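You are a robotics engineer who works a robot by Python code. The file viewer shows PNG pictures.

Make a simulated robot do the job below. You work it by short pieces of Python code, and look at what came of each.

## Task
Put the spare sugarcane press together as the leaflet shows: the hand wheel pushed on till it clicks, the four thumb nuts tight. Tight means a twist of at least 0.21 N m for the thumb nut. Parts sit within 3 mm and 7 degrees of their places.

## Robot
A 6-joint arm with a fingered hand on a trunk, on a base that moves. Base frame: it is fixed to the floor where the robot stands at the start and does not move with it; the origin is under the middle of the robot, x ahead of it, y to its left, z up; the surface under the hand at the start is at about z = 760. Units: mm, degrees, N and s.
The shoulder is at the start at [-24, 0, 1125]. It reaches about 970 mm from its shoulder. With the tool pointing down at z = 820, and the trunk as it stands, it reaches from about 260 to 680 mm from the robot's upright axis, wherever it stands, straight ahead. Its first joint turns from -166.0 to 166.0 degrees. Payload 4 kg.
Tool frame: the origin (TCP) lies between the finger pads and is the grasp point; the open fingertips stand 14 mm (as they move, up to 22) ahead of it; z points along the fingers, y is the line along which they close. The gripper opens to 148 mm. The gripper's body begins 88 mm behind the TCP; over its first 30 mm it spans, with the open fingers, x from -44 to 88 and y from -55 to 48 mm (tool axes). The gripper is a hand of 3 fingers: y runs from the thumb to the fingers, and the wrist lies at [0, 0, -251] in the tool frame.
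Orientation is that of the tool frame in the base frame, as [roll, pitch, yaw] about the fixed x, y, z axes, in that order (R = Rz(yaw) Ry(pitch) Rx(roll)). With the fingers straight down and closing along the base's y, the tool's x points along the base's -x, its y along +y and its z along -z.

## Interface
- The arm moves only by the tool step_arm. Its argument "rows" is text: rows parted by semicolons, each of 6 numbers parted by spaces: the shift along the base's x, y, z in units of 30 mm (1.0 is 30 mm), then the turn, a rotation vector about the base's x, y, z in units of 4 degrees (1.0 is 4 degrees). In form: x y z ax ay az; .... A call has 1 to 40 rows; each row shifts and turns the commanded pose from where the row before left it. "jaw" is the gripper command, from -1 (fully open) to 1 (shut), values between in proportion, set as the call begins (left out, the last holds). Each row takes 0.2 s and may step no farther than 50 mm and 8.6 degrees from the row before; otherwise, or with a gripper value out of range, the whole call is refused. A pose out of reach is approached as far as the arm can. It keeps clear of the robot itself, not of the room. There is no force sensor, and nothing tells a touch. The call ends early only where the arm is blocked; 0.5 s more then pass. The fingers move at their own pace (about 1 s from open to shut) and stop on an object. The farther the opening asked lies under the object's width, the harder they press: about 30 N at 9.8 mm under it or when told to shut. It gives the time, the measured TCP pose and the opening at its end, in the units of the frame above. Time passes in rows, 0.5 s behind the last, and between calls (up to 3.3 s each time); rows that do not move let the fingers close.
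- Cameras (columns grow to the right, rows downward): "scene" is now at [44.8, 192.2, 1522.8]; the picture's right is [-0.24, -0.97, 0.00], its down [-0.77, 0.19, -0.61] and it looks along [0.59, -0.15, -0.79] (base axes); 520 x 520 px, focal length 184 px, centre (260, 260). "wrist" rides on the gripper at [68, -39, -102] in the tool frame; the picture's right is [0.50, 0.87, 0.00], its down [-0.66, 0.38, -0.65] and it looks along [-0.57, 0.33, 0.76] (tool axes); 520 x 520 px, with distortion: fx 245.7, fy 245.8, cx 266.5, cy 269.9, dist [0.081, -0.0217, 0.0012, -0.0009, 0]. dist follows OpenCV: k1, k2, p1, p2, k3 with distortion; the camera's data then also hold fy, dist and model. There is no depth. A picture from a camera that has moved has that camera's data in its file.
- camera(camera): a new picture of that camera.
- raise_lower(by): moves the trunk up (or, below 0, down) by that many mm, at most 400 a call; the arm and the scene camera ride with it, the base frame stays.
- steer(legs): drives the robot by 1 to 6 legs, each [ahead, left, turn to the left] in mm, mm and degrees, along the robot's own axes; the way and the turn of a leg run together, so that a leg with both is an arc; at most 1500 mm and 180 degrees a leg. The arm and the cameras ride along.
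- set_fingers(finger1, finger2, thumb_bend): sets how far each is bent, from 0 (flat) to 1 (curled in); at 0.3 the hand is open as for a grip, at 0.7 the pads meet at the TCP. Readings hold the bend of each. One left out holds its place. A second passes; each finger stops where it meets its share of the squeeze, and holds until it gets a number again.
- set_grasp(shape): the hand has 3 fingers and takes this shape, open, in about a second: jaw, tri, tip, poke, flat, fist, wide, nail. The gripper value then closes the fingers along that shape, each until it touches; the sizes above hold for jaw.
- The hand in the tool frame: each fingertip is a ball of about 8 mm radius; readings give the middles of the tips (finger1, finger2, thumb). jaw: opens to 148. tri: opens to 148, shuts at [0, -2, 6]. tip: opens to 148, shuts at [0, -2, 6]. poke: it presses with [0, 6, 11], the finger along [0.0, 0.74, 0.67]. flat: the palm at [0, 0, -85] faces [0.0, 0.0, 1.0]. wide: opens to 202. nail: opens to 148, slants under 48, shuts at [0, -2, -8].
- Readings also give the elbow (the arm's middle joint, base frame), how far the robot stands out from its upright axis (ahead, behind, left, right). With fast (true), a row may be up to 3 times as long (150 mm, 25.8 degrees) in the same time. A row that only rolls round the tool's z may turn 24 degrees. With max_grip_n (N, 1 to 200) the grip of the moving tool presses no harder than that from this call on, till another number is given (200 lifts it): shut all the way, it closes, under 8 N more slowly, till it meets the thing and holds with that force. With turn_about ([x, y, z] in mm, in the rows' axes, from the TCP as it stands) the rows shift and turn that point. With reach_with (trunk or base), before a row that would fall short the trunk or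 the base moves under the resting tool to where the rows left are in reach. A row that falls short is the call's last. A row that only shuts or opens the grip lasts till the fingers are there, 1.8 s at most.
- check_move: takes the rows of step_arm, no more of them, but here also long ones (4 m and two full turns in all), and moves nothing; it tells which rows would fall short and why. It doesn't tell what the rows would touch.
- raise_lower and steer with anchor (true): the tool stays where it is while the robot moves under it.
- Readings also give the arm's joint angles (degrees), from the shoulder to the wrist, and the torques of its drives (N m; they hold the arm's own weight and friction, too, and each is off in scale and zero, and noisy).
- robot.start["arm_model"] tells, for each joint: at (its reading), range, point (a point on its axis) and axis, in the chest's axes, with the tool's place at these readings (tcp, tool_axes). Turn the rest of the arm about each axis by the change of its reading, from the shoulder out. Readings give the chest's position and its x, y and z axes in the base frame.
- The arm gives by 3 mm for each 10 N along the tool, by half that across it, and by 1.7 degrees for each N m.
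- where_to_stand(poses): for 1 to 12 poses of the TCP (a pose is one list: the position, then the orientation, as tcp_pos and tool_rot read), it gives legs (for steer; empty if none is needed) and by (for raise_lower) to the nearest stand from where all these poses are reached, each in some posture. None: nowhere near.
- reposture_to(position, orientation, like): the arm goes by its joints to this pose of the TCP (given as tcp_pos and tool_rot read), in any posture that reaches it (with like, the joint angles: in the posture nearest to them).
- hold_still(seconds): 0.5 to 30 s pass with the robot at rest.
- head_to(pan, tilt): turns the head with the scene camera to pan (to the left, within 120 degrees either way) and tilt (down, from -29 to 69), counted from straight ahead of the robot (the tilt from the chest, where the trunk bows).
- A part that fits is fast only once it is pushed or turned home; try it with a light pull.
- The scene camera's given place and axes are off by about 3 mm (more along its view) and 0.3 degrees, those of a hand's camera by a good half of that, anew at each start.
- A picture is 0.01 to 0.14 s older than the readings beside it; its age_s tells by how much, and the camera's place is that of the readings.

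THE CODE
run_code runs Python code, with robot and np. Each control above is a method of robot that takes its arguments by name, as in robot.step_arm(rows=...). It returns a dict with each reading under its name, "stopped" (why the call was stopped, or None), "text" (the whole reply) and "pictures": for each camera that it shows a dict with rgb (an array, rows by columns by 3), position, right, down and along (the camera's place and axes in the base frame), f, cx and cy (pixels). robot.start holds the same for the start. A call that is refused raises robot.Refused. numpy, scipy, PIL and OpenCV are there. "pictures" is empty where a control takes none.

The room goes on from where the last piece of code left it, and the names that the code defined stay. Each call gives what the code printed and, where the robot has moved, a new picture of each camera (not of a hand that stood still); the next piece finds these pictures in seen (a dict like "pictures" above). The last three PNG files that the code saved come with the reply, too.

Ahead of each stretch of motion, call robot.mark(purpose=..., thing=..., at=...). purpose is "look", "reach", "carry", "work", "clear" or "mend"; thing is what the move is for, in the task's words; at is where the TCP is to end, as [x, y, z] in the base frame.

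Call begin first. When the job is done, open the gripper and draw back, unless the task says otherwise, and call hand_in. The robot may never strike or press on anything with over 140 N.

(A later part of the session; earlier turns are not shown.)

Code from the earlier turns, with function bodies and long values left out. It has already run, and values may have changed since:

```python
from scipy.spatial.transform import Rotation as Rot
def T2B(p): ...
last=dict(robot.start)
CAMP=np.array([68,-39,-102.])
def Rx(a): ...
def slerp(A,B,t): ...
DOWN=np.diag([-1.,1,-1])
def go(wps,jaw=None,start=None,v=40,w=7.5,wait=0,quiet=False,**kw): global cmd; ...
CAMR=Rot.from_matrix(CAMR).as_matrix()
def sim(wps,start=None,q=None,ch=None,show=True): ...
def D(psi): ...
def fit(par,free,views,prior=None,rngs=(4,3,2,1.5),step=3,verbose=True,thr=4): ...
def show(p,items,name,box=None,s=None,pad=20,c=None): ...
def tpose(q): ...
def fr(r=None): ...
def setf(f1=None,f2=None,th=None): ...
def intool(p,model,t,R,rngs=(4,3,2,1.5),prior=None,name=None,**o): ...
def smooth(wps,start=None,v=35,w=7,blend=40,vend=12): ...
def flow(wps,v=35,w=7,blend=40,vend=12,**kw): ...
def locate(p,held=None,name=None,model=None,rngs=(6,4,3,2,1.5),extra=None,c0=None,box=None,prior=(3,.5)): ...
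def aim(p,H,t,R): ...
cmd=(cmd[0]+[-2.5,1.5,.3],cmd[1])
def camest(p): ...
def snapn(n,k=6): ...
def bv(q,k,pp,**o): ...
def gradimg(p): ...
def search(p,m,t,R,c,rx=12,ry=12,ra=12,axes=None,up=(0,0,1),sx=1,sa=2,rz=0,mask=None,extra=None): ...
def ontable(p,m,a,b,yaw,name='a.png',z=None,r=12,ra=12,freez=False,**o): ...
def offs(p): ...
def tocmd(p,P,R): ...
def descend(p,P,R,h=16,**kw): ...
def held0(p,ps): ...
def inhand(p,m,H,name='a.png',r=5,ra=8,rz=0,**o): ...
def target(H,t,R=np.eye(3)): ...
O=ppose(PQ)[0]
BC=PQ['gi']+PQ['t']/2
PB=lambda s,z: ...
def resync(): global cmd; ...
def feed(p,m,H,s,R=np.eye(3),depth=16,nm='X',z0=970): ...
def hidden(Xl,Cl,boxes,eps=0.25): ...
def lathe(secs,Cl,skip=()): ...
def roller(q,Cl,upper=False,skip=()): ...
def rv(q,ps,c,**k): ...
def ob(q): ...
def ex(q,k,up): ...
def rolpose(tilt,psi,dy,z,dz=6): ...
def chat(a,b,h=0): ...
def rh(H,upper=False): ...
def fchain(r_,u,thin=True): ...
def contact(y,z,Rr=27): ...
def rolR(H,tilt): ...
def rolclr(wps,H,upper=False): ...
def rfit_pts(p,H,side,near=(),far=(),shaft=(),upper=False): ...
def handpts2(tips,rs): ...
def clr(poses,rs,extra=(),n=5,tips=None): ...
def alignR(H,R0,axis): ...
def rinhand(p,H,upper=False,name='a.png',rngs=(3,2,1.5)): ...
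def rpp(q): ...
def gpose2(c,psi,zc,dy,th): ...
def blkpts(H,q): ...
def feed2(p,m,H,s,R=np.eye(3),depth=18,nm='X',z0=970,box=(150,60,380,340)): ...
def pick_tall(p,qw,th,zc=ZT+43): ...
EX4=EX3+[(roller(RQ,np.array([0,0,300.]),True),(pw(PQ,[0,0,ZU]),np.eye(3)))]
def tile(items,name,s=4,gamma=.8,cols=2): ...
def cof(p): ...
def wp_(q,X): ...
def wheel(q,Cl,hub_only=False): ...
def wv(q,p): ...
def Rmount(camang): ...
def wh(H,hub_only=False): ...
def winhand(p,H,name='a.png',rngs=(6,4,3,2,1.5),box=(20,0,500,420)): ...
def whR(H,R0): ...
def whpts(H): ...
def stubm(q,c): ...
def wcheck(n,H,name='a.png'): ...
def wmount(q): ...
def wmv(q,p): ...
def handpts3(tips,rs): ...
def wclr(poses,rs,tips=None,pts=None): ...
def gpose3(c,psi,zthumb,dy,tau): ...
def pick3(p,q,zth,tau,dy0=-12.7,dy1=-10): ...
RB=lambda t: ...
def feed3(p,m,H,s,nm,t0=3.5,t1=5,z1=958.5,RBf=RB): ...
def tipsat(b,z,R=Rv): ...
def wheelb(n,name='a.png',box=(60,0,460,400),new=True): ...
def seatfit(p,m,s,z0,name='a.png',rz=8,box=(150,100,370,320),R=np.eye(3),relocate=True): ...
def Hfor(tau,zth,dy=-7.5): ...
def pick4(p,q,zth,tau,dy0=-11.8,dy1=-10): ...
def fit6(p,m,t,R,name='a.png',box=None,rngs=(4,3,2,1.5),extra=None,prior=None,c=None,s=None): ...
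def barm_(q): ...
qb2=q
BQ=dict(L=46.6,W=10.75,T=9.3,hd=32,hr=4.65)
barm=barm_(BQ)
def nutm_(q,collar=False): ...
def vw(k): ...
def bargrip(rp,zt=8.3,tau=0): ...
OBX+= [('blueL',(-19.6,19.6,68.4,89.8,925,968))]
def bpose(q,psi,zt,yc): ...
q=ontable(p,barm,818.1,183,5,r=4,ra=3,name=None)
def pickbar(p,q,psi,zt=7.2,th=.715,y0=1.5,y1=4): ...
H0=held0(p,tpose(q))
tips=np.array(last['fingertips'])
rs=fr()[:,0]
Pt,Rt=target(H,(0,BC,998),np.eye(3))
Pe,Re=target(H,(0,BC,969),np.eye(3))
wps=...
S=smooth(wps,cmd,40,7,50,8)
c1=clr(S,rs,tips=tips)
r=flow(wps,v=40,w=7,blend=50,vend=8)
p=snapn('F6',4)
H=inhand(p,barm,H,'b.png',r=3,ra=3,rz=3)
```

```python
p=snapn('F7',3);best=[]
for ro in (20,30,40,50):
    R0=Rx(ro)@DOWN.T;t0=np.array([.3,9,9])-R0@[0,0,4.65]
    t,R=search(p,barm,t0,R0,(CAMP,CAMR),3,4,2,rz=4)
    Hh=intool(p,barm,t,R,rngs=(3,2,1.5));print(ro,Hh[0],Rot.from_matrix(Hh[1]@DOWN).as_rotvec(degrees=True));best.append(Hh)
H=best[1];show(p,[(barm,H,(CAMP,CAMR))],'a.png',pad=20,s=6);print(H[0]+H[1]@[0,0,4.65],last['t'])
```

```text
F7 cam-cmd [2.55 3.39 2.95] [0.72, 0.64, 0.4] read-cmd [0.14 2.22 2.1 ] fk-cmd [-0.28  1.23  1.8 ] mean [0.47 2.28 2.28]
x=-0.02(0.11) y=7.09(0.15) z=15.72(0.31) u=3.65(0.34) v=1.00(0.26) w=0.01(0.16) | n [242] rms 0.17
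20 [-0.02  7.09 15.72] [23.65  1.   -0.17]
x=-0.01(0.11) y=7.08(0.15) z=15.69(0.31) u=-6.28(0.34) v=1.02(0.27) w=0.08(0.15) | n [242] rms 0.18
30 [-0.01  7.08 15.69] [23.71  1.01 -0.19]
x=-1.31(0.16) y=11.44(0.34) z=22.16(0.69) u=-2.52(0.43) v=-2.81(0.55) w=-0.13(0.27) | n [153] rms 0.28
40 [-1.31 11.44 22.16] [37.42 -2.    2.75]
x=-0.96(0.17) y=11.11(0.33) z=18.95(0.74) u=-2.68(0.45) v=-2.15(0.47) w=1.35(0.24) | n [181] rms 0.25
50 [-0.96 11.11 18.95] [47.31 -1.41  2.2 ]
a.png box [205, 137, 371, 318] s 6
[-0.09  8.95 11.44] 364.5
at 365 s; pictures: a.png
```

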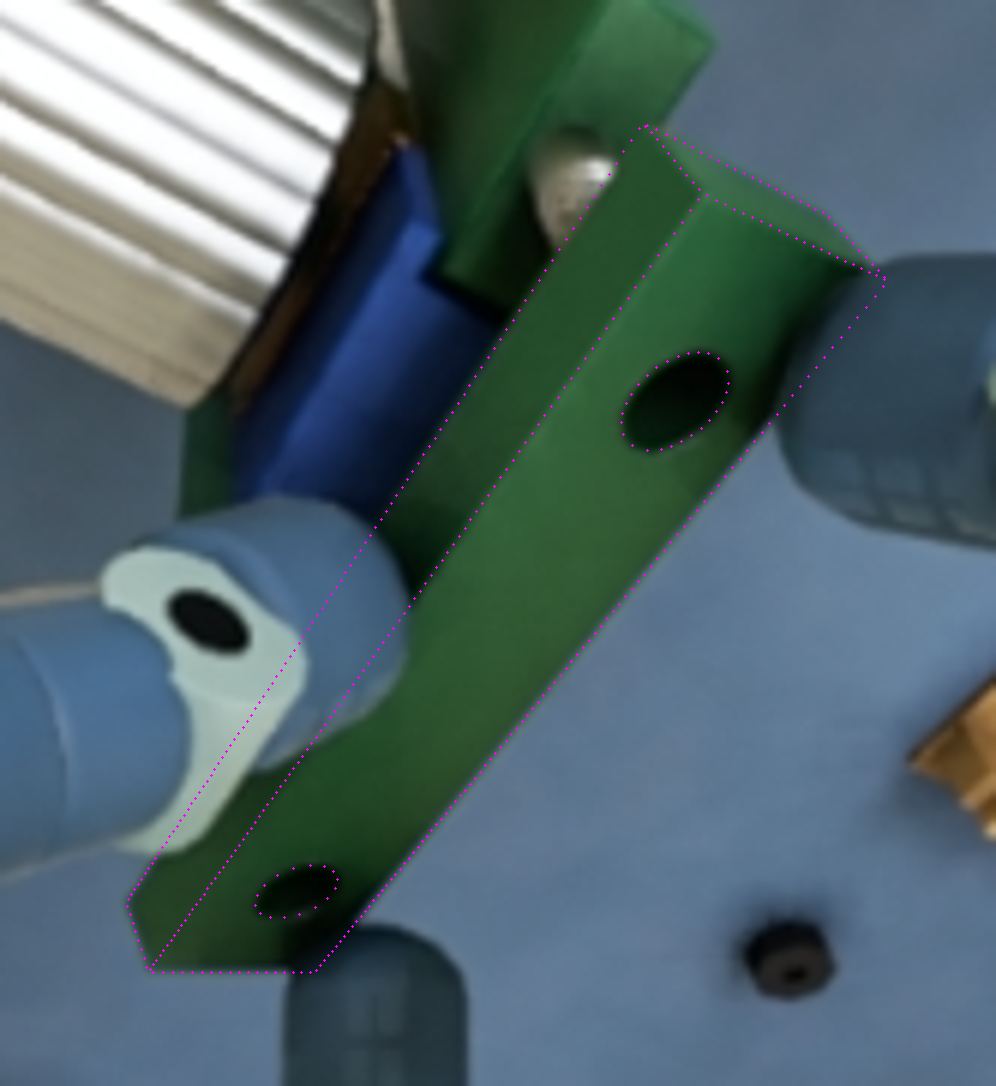

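```python
locate(p,(barm,H),None,rngs=(4,3,2,1.5),prior=(1.5,.25),extra=EX4,c0=camest(p))
Pa,Ra=aim(p,H,(0,BC,993.8),Rx(-1.5));print(Pa-cmd[0],Rot.from_matrix(Ra@cmd[1].T).as_rotvec(degrees=True))
tips=np.array(last['fingertips']);rs=fr()[:,0]
print(clr([(Pa+[2.5,1.5,.5],Ra)],rs,tips=tips),clr([(Pa+[2.5,1.5,-18],Ra)],rs,tips=tips),wclr([(Pa,Ra)],rs,tips));sim([(Pa,Ra)],start=cmd)
```

```text
Ax=2.48(0.30) Ay=0.37(0.36) Az=-1.43(0.48) Au=0.11(0.06) Av=0.36(0.07) Aw=-0.22(0.07) | n [221] rms 0.36
tool [ 635.05 -292.17 1011.13] tool-cmd [2.47, 2.6, 0.53] [0.62, 0.8, 0.06]
held rel press [2.49, 80.77, 995.84] [-20.63, 1.68, -0.02]
[-2.95 -6.22 -5.48] [19.13 -1.71  0.03]
[('stud/tip', 8.9), ('blueL/tip', 22.6), ('post/tip', 27.1), ('stud/mid', 30.4), ('uproll/tip', 36.6)] [('stud/tip', -1.6), ('blueL/tip', 5.0), ('post/tip', 12.9), ('stud/mid', 13.3), ('uproll/tip', 18.1)] (103.5, 'prox', [-4.0, 2.0, 1043.0])
[ 629.63 -300.99 1005.12] [  27.71    9.94  122.15   29.43   53.97 -138.01]
at 365 s; pictures: none, as the robot has not moved
```

```python
piv0=cmd[0]+cmd[1]@H[0];piv1=Pa+Ra@H[0]
ws=[]
for t_ in (1/3,2/3,1):
    R_=slerp(cmd[1],Ra,t_);ws.append((piv0+(piv1-piv0)*t_-R_@H[0],R_,50))
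r=go(ws,start=cmd,w=8.5);print(r['fingertips'])
p=snapn('F8',3)
t,R=search(p,barm,H[0],H[1],(CAMP,CAMR),2,2,2,rz=2);H2=intool(p,barm,t,R,rngs=(4,3,2,1.5));print(H2[0],Rot.from_matrix(H2[1]@DOWN).as_rotvec(degrees=True))
locate(p,(barm,H2),'a.png',rngs=(5,4,3,2,1.5),prior=(1.5,.25),extra=EX4,c0=camest(p))
```

```text
t 365.5 tcpT [ 631.75 -299.26 1006.  ] rotT [157.4   1.1 179.9] w 33.6 J [28.0, 10.6, 0.0, 121.1, 29.4, 55.7, -138.2] base [ 287.61 -211.99] 16.7 chest [ 234.2  -212.88 1130.  ] [-275.0, 42.0]
  err [2.12 1.73 0.88] [1.   0.66 0.41]
[[38.9, 24.2, 5.8], [-39.1, 23.4, 5.8], [0.3, -4.2, 4.4]]
F8 cam-cmd [1.47 0.86 2.31] [0.96, 0.71, 0.68] read-cmd [2.12 1.73 0.88] fk-cmd [0.47 0.75 2.11] mean [1.02 1.11 1.77]
x=-0.05(0.11) y=7.31(0.15) z=16.17(0.30) u=0.21(0.32) v=-0.34(0.25) w=0.15(0.14) | n [243] rms 0.17
[-0.05  7.31 16.17] [23.92  0.71  0.03]
Ax=1.78(0.36) Ay=0.13(0.65) Az=1.04(0.51) Au=-0.28(0.09) Av=0.23(0.08) Aw=-0.15(0.18) | n [178] rms 0.33
tool [ 632.3  -300.32 1007.3 ] tool-cmd [2.67, 0.68, 2.18] [0.39, 0.72, 0.33]
held rel press [0.2, 77.55, 995.04] [-1.93, -0.34, 0.01]
a.png box [0, 0, 371, 318] s 3.23
at 365 s; pictures: scene, wrist, a.png
```

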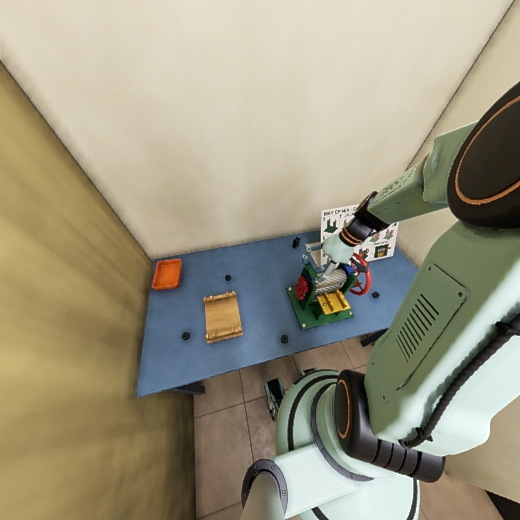

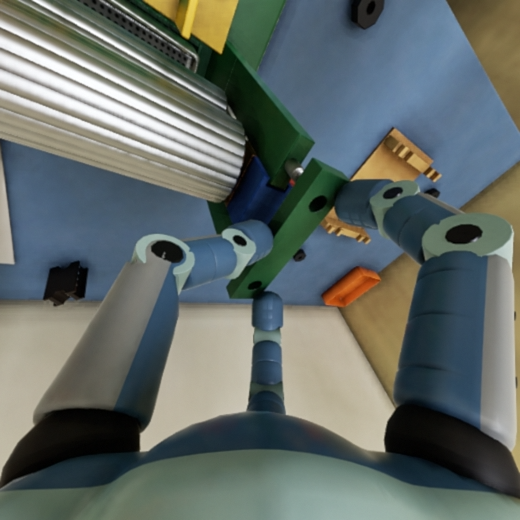

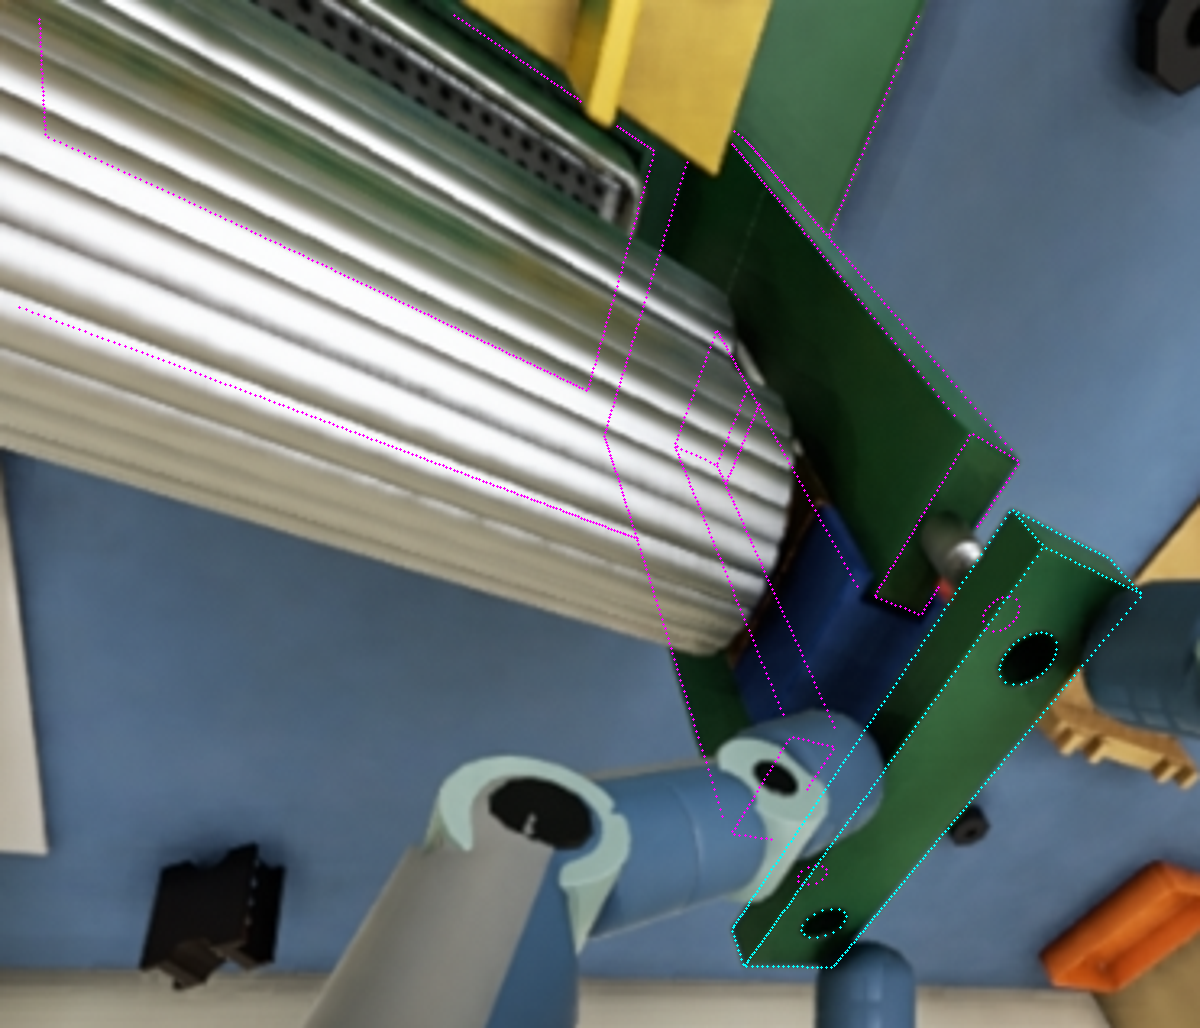

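```python
H=H2
Pa,Ra=aim(p,H,(0,BC-.4,993.5),Rx(-1.5));Pb,Rb=aim(p,H,(0,BC-.4,988.5),Rx(-1.5));print(Pa-cmd[0])
r=go([(Pa,Ra,3),(Pb,Rb,1.8)],start=cmd);print(r['fingertips'])
p=snapn('F9',3)
t,R=search(p,barm,H[0],H[1],(CAMP,CAMR),2,2,2,rz=2);H2=intool(p,barm,t,R,rngs=(4,3,2,1.5));print(H2[0],Rot.from_matrix(H2[1]@DOWN).as_rotvec(degrees=True))
locate(p,(barm,H2),'a.png',rngs=(5,4,3,2,1.5),prior=(1.5,.25),extra=EX4,c0=camest(p),box=(180,90,400,330))
```

```text
[-0.13  1.08 -1.64]
t 366.8 tcpT [ 630.41 -298.86  998.9 ] rotT [156.9   0.7 180. ] w 33.6 J [27.9, 11.7, 0.0, 121.3, 29.9, 55.1, -138.8] base [ 287.61 -211.99] 16.7 chest [ 234.22 -212.47 1130.  ] [-275.0, 42.0]
  err [0.91 1.06 0.42] [1.06 0.72 0.52]
[[38.9, 24.2, 5.8], [-39.1, 23.4, 5.8], [0.3, -4.2, 4.4]]
F9 cam-cmd [2.85 1.42 0.66] [0.97, 0.76, 0.56] read-cmd [0.91 1.06 0.42] fk-cmd [0.22 1.34 0.79] mean [0.99 1.27 0.62]
x=0.09(0.12) y=7.08(0.17) z=15.68(0.33) u=0.51(0.34) v=0.24(0.27) w=-0.06(0.16) | n [243] rms 0.21
[ 0.09  7.08 15.68] [24.43  0.94 -0.07]
Ax=1.66(0.29) Ay=-0.07(0.61) Az=-0.78(0.52) Au=0.31(0.09) Av=0.20(0.06) Aw=-0.05(0.15) | n [173] rms 0.24
tool [ 631.94 -298.34  998.49] tool-cmd [2.44, 1.57, 0.01] [0.99, 0.73, 0.34]
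held rel press [-0.39, 79.33, 986.83] [-1.41, 0.21, 0.15]
a.png box [180, 90, 400, 330] s 5.0
at 367 s; pictures: scene, wrist, a.png
```

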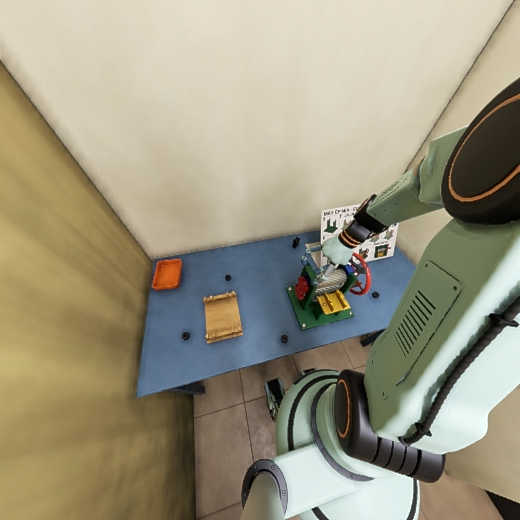

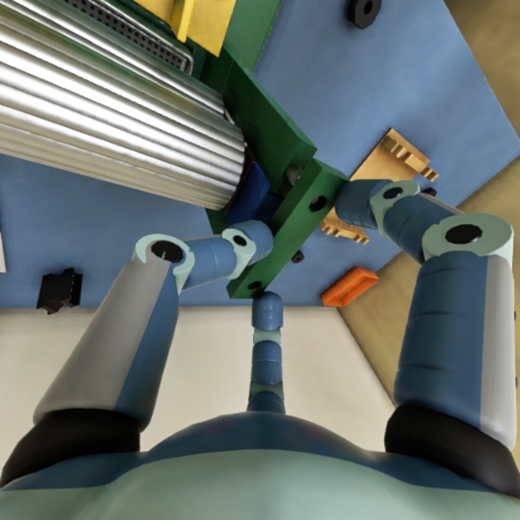

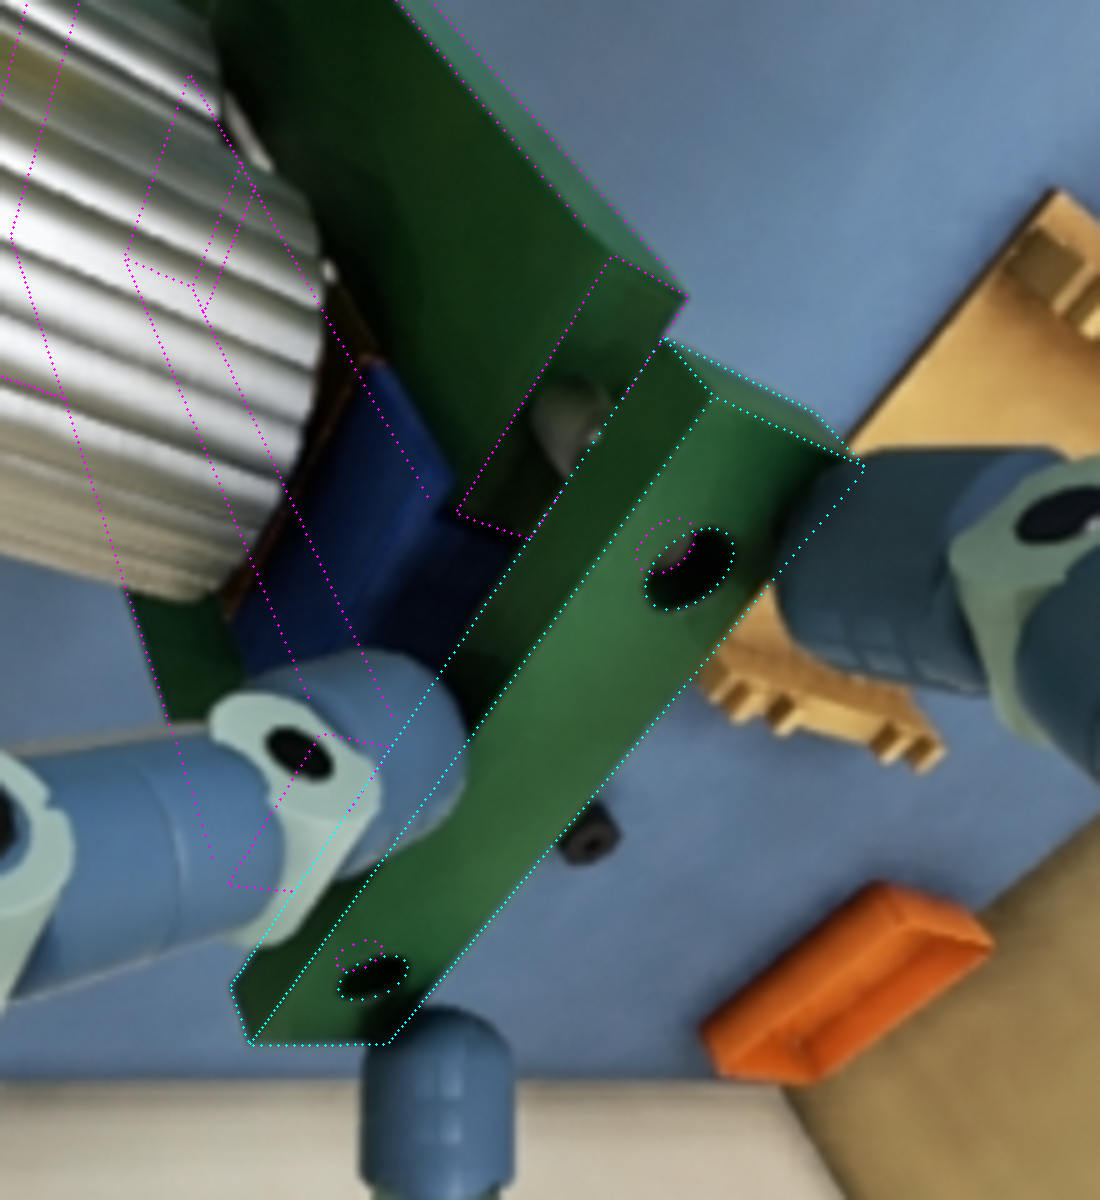

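```python
Pl,Rl=p['loc'];print(clr([(Pl-[0,0,6],Rl)],rs,tips=tips,n=2))
r=go([(cmd[0]-[0,0,6],cmd[1],3)],start=cmd);print(r['fingertips'])
robot.mark(purpose='clear',thing='green bar',at=T2B(cmd[0]).tolist())
r=setf(None,None,.6)
p=snapn('F10',4);locate(p,None,None,rngs=(3,2,1.5),prior=(.8,.2),extra=EX4+[(barm,(O+[0,BC,968],np.eye(3)))],c0=camest(p))
t,R=fit6(p,barm,O+[0,79.1,968],np.eye(3),box=(170,90,370,320),s=5,prior=dict(x=.3,y=.3,z=5,u=2,v=1,w=1))
```

```text
[('stud/tip', 0.7), ('blueL/tip', 9.5)]
t 367.5 tcpT [ 631.35 -298.51  992.6 ] rotT [157.1   0.8 180. ] w 33.5 J [27.7, 12.3, 0.0, 121.5, 30.1, 54.2, -139.1] base [ 287.61 -211.99] 16.7 chest [ 233.88 -212.57 1130.  ] [-275.0, 42.0]
  err [1.85 1.4  0.12] [0.86 0.62 0.52]
[[38.9, 24.2, 5.8], [-39.1, 23.4, 5.8], [0.3, -4.2, 4.4]]
bend [0.5, 0.5, 0.6] r,z [[45.9, 6.0], [44.6, 6.2], [26.3, 6.4]] w 47.2
F10 cam-cmd [3.19 0.19 1.65] [0.82, 0.68, 0.55] read-cmd [1.84 1.72 0.02] fk-cmd [1.79 2.86 1.02] mean [1.94 1.59 0.9 ]
Ax=1.31(0.29) Ay=-0.20(0.49) Az=0.08(0.28) Au=0.20(0.08) Av=0.10(0.05) Aw=-0.21(0.13) | n [153] rms 0.22
tool [ 632.87 -298.48  993.61] tool-cmd [3.37, 1.43, 1.12] [0.78, 0.58, 0.18]
x=632.47(0.08) y=-286.82(0.16) z=969.19(0.17) u=-0.07(0.22) v=0.15(0.18) w=-0.39(0.14) | n [539] rms 0.22
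rel [  0.17  78.21 969.19] [-0.07  0.15 -0.39]
a.png box [170, 90, 370, 320] s 5
at 369 s; pictures: scene, wrist, a.png
```

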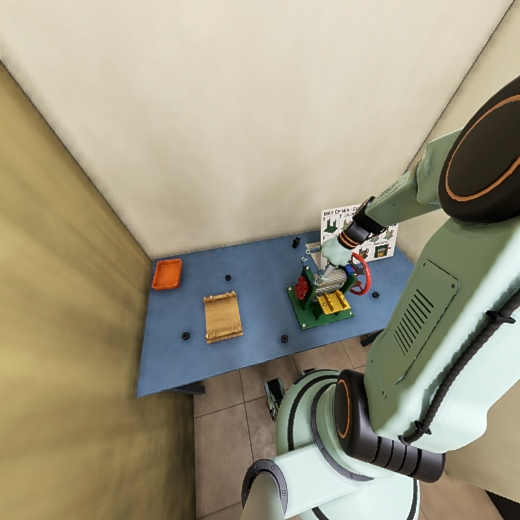

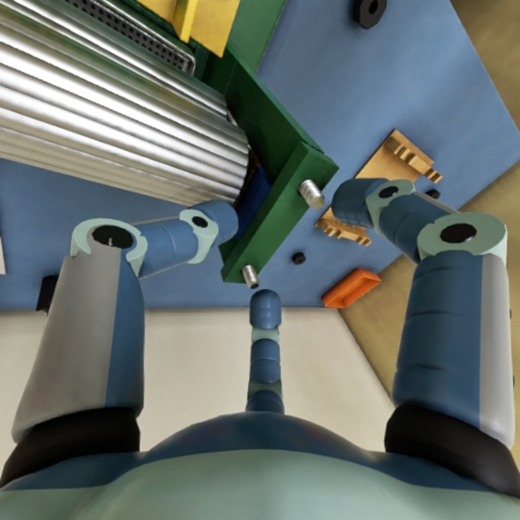

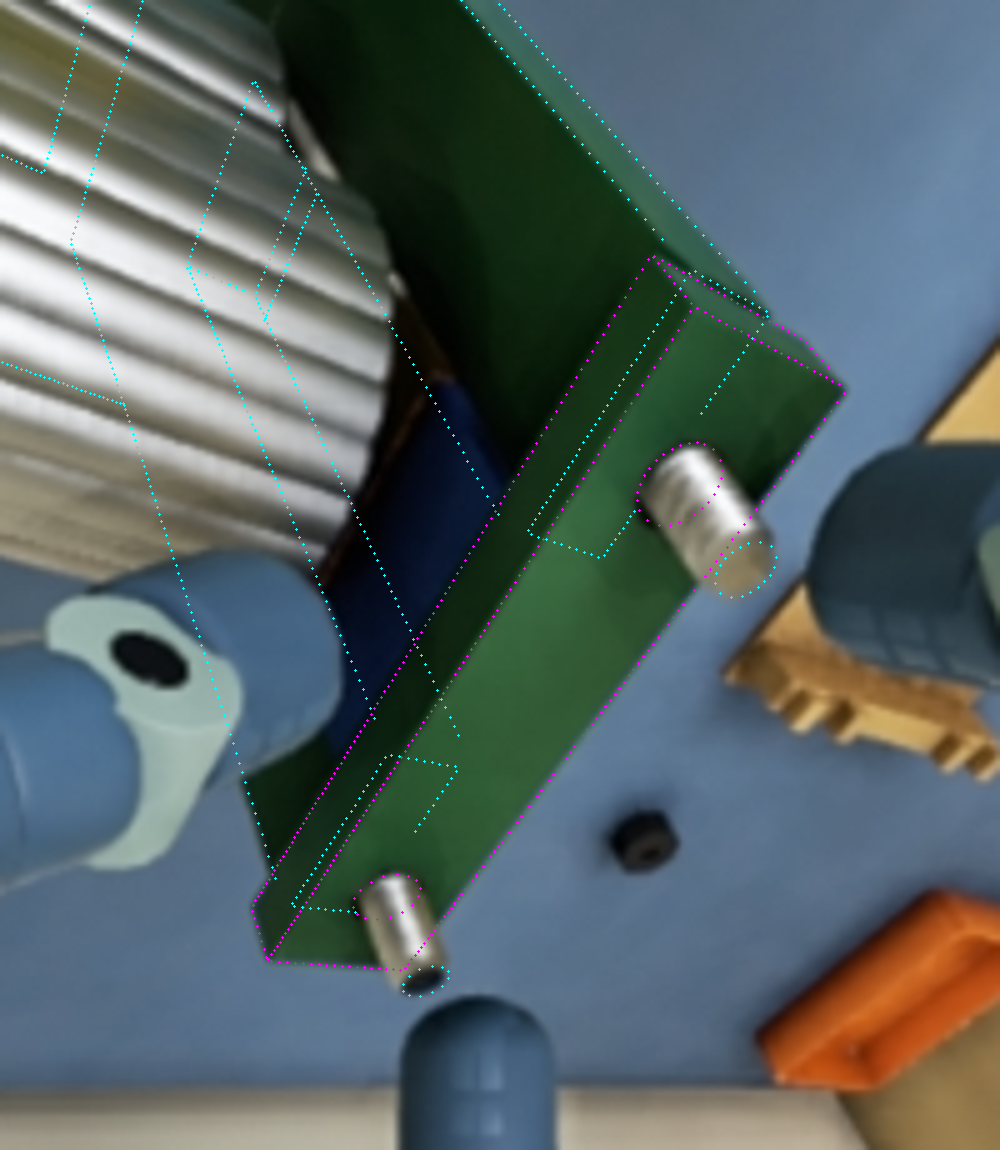

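```python
OBX+=[('barL',(-46.8,46.8,68.3,89.9,968,977.5))]
EX5=EX4+[(barm,(O+[0,BC,968],np.eye(3)))]
tips=np.array(last['fingertips']);rs=fr()[:,0]
Ph,Rh=bpose(qb2,-180.2,7.2,1.5)
wps=[(cmd[0]+[0,3,32],cmd[1]),(np.array([600,-420,1075.]),D(-55)@Rx(-6)),(np.array([540,-700,1010.]),D(-140)),(Ph+[0,5,115],Rh),(Ph+[0,0,45],Rh)]
sim(wps,start=cmd)
S=smooth(wps,cmd,45,7.5,50,9);c1=clr([(P+[3,1.4,1],R) for P,R,*_ in S],rs,tips=tips);w1=wclr(S,rs,tips);print(len(S),c1,w1)
assert c1[0][1]>3 and w1[0]>15
robot.mark(purpose='reach',thing='green bar',at=T2B(Ph).tolist())
r=flow(wps,v=45,w=7.5,blend=50,vend=9,max_grip_n=6)
p=snapn('F11',4);q=ontable(p,barm,qb2['a'],qb2['b'],180+qb2['yaw'],r=6,ra=4)
c=camest(p);q2=fit(dict(q,**BQ),['a','b','yaw','z','L','W','hr'],[(p,lambda q:(barm_(q),tpose(q),c),{})],step=1,rngs=(2,1.5))
```

```text
[ 629.5  -296.92 1024.48] [  27.82    8.05  120.94   28.45   57.25 -136.18] 
[ 600. -420. 1075.] [ 37.95   0.6  118.59  12.94  53.72 -80.39] 
[ 540. -700. 1010.] [ 62.25  31.53  86.47   7.88  58.69 -16.33] 
[ 522.15 -827.17  890.9 ] [67.48 58.09 57.59  7.98 61.63 18.92] 
[ 522.15 -832.17  820.9 ] [66.91 65.35 54.81  8.33 57.12 18.75] 
32 [('stud/tip', 6.6), ('barL/tip', 16.3), ('blueL/tip', 20.9), ('uproll/tip', 23.2), ('stud/mid', 27.4)] (32.8, 'tip', [-34.0, -126.0, 1045.0])
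t 375.5 tcpT [ 522.32 -830.    822.5 ] rotT [179.   -0.7  -0.2] w 47.7 J [66.9, 63.7, 0.0, 58.3, 9.1, 54.1, 18.1] base [ 287.61 -211.99] 16.7 chest [ 234.86 -211.4  1129.5 ] [-275.0, 42.0]
  err [0.17 2.17 1.6 ] [-1.   -0.7  -0.01]
F11 cam-cmd [0.8  1.54 2.19] [-0.84, -0.76, 0.07] read-cmd [0.17 2.17 1.6 ] fk-cmd [0.62 3.22 0.56] mean [0.2  2.31 1.45]
a=522.12(0.05) b=-832.91(0.03) yaw=179.90(0.07) | n [518] rms 0.22
a.png box [212, 113, 335, 272] s 8
a=521.96(0.16) b=-833.05(0.11) yaw=179.86(0.07) z=762.38(0.41) L=46.76(0.13) W=10.89(0.04) hr=4.69(0.06) | n [517] rms 0.18
at 376 s; pictures: scene, wrist, a.png
```

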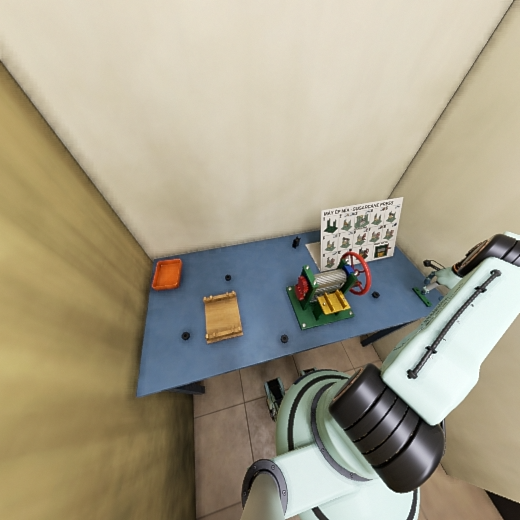

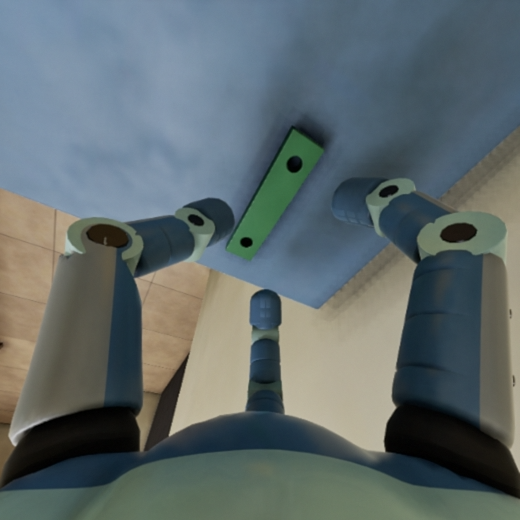

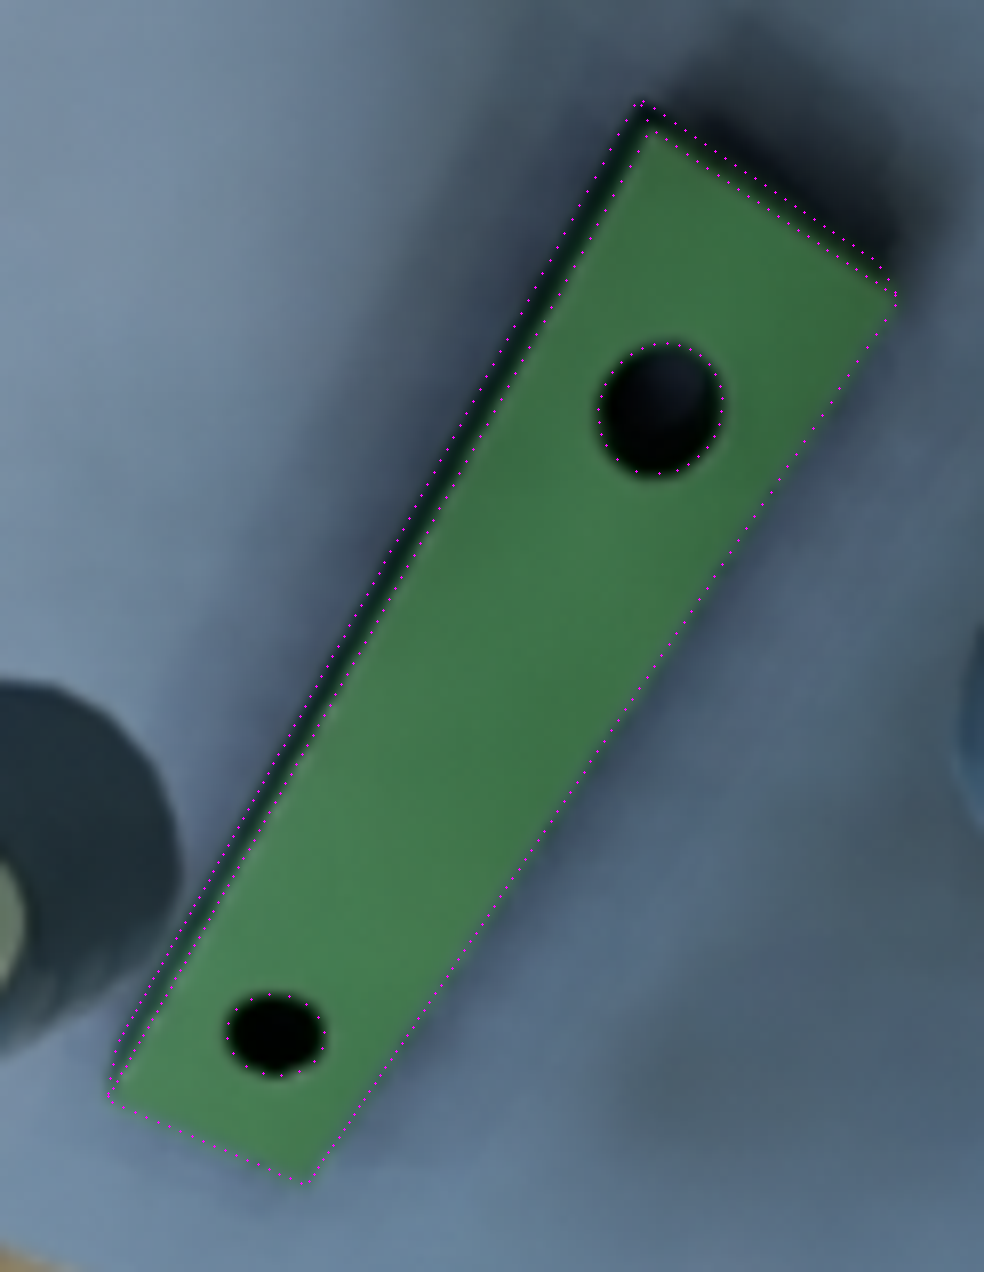

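```python
pickbar(p,q,q['yaw'],zt=6.6,th=.715)
p=snapn('F12',3);H0=held0(p,tpose(q));print(H0[0]);H=inhand(p,barm,(H0[0]+[0,1,0],H0[1]),None,r=3,ra=3,rz=2)
```

```text
t 377.0 tcpT [ 522.38 -828.77  775.  ] rotT [179.6  -0.4  -0.2] w 47.6 J [66.4, 69.1, 0.0, 55.1, 9.1, 52.5, 18.4] base [ 287.61 -211.99] 16.7 chest [ 234.91 -211.21 1129.5 ] [-275.0, 42.0]
  err [0.45 2.46 1.15] [-0.99 -0.93 -0.05]
None [[38.6, 23.5, 6.5], [-38.2, 23.2, 5.4], [0.7, -26.3, 6.4]]
bend [0.5, 0.5, 0.61] r,z [[45.2, 6.5], [45.6, 5.3], [23.9, 5.6]] w 45.2
[[38.6, 23.5, 6.5], [-39.1, 23.4, 5.3], [-0.6, -23.9, 5.6]]
F12 cam-cmd [1.01 2.28 1.79] [-0.87, -0.91, 0.09] read-cmd [-0.    2.7   1.15] fk-cmd [-0.19  3.09  1.45] mean [-0.06  2.69  1.46]
[ 0.24  4.37 12.62]
x=0.22(0.12) y=3.12(0.08) z=12.38(0.23) u=-0.33(0.29) v=0.67(0.22) w=-0.90(0.08) | n [419] rms 0.15
H [ 0.22  3.12 12.38] [-0.31  0.57  0.12]
at 378 s; pictures: scene, wrist
```

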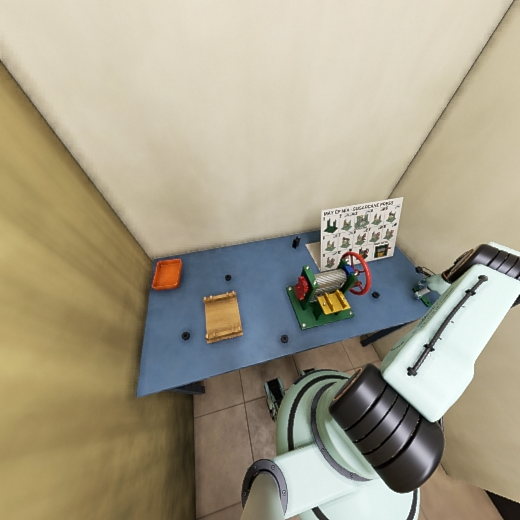

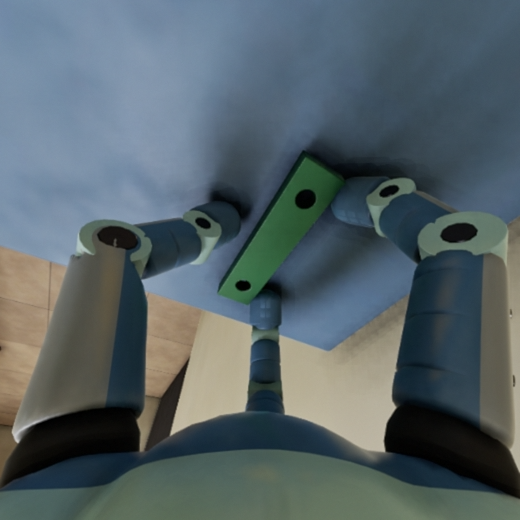

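```python
r=go([(cmd[0]+[0,-1,.9],cmd[1],2)],start=cmd,wait=4);print(r['bend'],r['fingertips'])
p=snapn('F13',3);H=inhand(p,barm,H,None,r=4,ra=3,rz=2)
```

```text
t 379.3 tcpT [ 521.96 -829.47  775.7 ] rotT [179.6  -0.4  -0.2] w 45.5 J [66.4, 69.2, 0.0, 54.9, 9.0, 52.7, 18.4] base [ 287.61 -211.99] 16.7 chest [ 234.82 -211.18 1129.5 ] [-275.0, 42.0]
  err [0.03 2.75 0.95] [-0.99 -0.93 -0.05]
[0.5, 0.5, 0.61] [[38.6, 23.5, 6.5], [-39.2, 22.8, 5.9], [-0.6, -23.9, 5.6]]
F13 cam-cmd [-0.12  2.07  1.51] [-0.91, -0.93, 0.09] read-cmd [0.03 2.75 0.95] fk-cmd [0.11 3.66 0.43] mean [-0.33  2.83  0.96]
x=0.49(0.11) y=2.33(0.08) z=12.63(0.22) u=-0.03(0.29) v=-0.08(0.22) w=1.01(0.08) | n [424] rms 0.15
H [ 0.49  2.33 12.63] [-0.34  0.49  0.13]
at 379 s; pictures: scene, wrist
```

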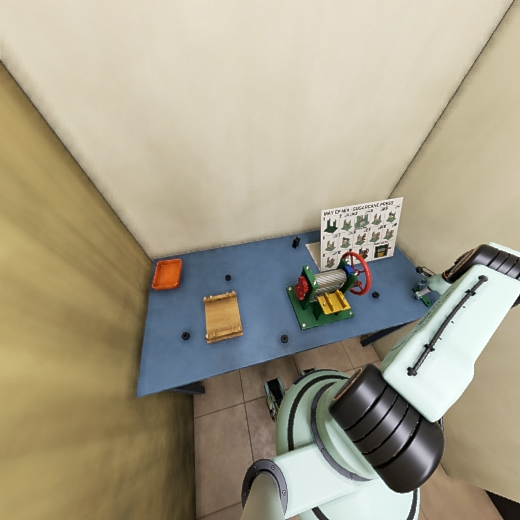

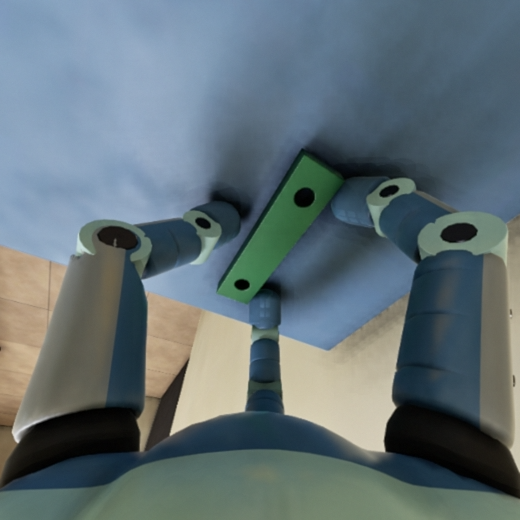

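```python
r=go([(cmd[0]+[0,1,.4],cmd[1],2)],start=cmd,max_grip_n=13);print(r['bend'],r['fingertips'])
r=setf(None,None,.715);print(r['fingertips'])
p=snapn('F14',3);H=inhand(p,barm,(H[0]+[0,2,0],H[1]),None,r=4,ra=3,rz=2)
```

```text
t 380.0 tcpT [ 522.09 -829.72  776.4 ] rotT [179.6  -0.4  -0.2] w 45.5 J [66.5, 69.1, 0.0, 55.0, 9.0, 52.7, 18.3] base [ 287.61 -211.99] 16.7 chest [ 234.79 -211.28 1129.5 ] [-275.0, 42.0]
  err [0.16 1.5  1.25] [-0.99 -0.93 -0.05]
[0.5, 0.5, 0.61] [[38.6, 23.5, 6.5], [-40.2, 20.6, 6.5], [-0.6, -23.9, 5.6]]
bend [0.49, 0.49, 0.7] r,z [[47.7, 5.9], [47.0, 6.1], [6.9, 5.9]] w 36.2
[[39.7, 26.4, 5.9], [-39.3, 25.8, 6.1], [-0.7, -6.9, 5.9]]
F14 cam-cmd [0.63 0.39 0.61] [-0.84, -0.97, 0.08] read-cmd [0.29 1.57 1.65] fk-cmd [-0.27  1.8   1.97] mean [-0.12  1.26  1.41]
x=0.17(0.14) y=7.35(0.15) z=14.18(0.29) u=0.12(0.45) v=-0.19(0.27) w=0.78(0.12) | n [260] rms 0.16
H [ 0.17  7.35 14.18] [-0.21  0.31 -0.09]
at 381 s; pictures: scene, wrist
```

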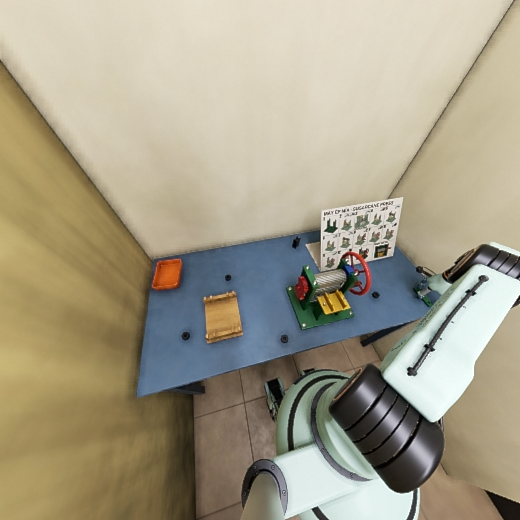

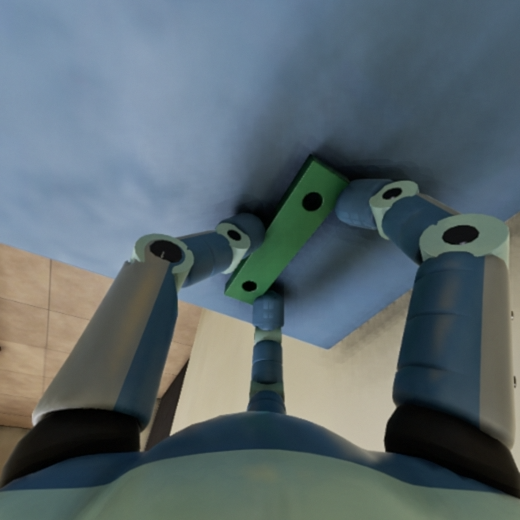

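```python
r=go([(cmd[0]+[0,0,-1.8],cmd[1]@Rx(1.5),1)],start=cmd,max_grip_n=6);print(r['bend'],r['fingertips'])
p=snapn('F15',3);H=inhand(p,barm,H,None,r=2,ra=2,rz=2)
Pe,Re=target(H,(0,-BC,985),RB(0))
robot.mark(purpose='carry',thing='green bar',at=T2B(Pe).tolist())
r=go([(cmd[0]+[0,0,8],cmd[1],4),(cmd[0]+[0,1,20],cmd[1],6)],start=cmd);print(r['bend'],r['fingertips'])
p=snapn('F16',3);H=inhand(p,barm,H,r=2,ra=2,rz=2)
```

```text
t 382.2 tcpT [ 522.56 -829.55  775.9 ] rotT [-179.1    0.1   -0.1] w 36.5 J [66.4, 70.5, 0.0, 52.0, 8.7, 55.7, 18.7] base [ 287.61 -211.99] 16.7 chest [ 234.78 -210.96 1129.5 ] [-275.0, 42.0]
  err [0.63 1.67 2.55] [-1.19 -0.43  0.06]
[0.49, 0.49, 0.7] [[37.9, 26.5, 6.0], [-39.3, 25.8, 6.1], [-0.3, -7.8, 6.6]]
F15 cam-cmd [0.9  0.39 3.55] [-1.12, -0.41, 0.11] read-cmd [0.63 1.67 2.55] fk-cmd [0.33 2.58 2.1 ] mean [0.29 1.55 2.73]
x=0.16(0.14) y=8.42(0.15) z=12.95(0.28) u=-0.47(0.43) v=0.31(0.26) w=0.17(0.12) | n [254] rms 0.16
H [ 0.16  8.42 12.95] [-0.69  0.62  0.07]
t 383.4 tcpT [ 521.92 -828.21  793.3 ] rotT [-178.9    0.1   -0.2] w 37.2 J [66.6, 68.3, 0.0, 53.5, 8.8, 56.7, 18.6] base [ 287.61 -211.99] 16.7 chest [ 234.86 -211.4  1129.5 ] [-275.0, 42.0]
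  err [-0.01  2.02 -0.05] [-0.99 -0.43 -0.05]
[0.49, 0.49, 0.7] [[39.0, 27.0, 5.5], [-39.3, 25.8, 6.1], [-0.3, -7.8, 6.6]]
F16 cam-cmd [2.41 1.22 1.37] [-0.8, -0.47, 0.09] read-cmd [-0.01  2.02 -0.05] fk-cmd [ 0.04  3.36 -0.23] mean [0.48 2.2  0.36]
x=0.39(0.12) y=7.84(0.15) z=12.95(0.27) u=2.98(0.50) v=0.53(0.24) w=-0.06(0.14) | n [270] rms 0.18
a.png box [204, 135, 374, 325] s 8
H [ 0.39  7.84 12.95] [2.29 1.15 0.03]
at 383 s; pictures: scene, wrist, a.png
```

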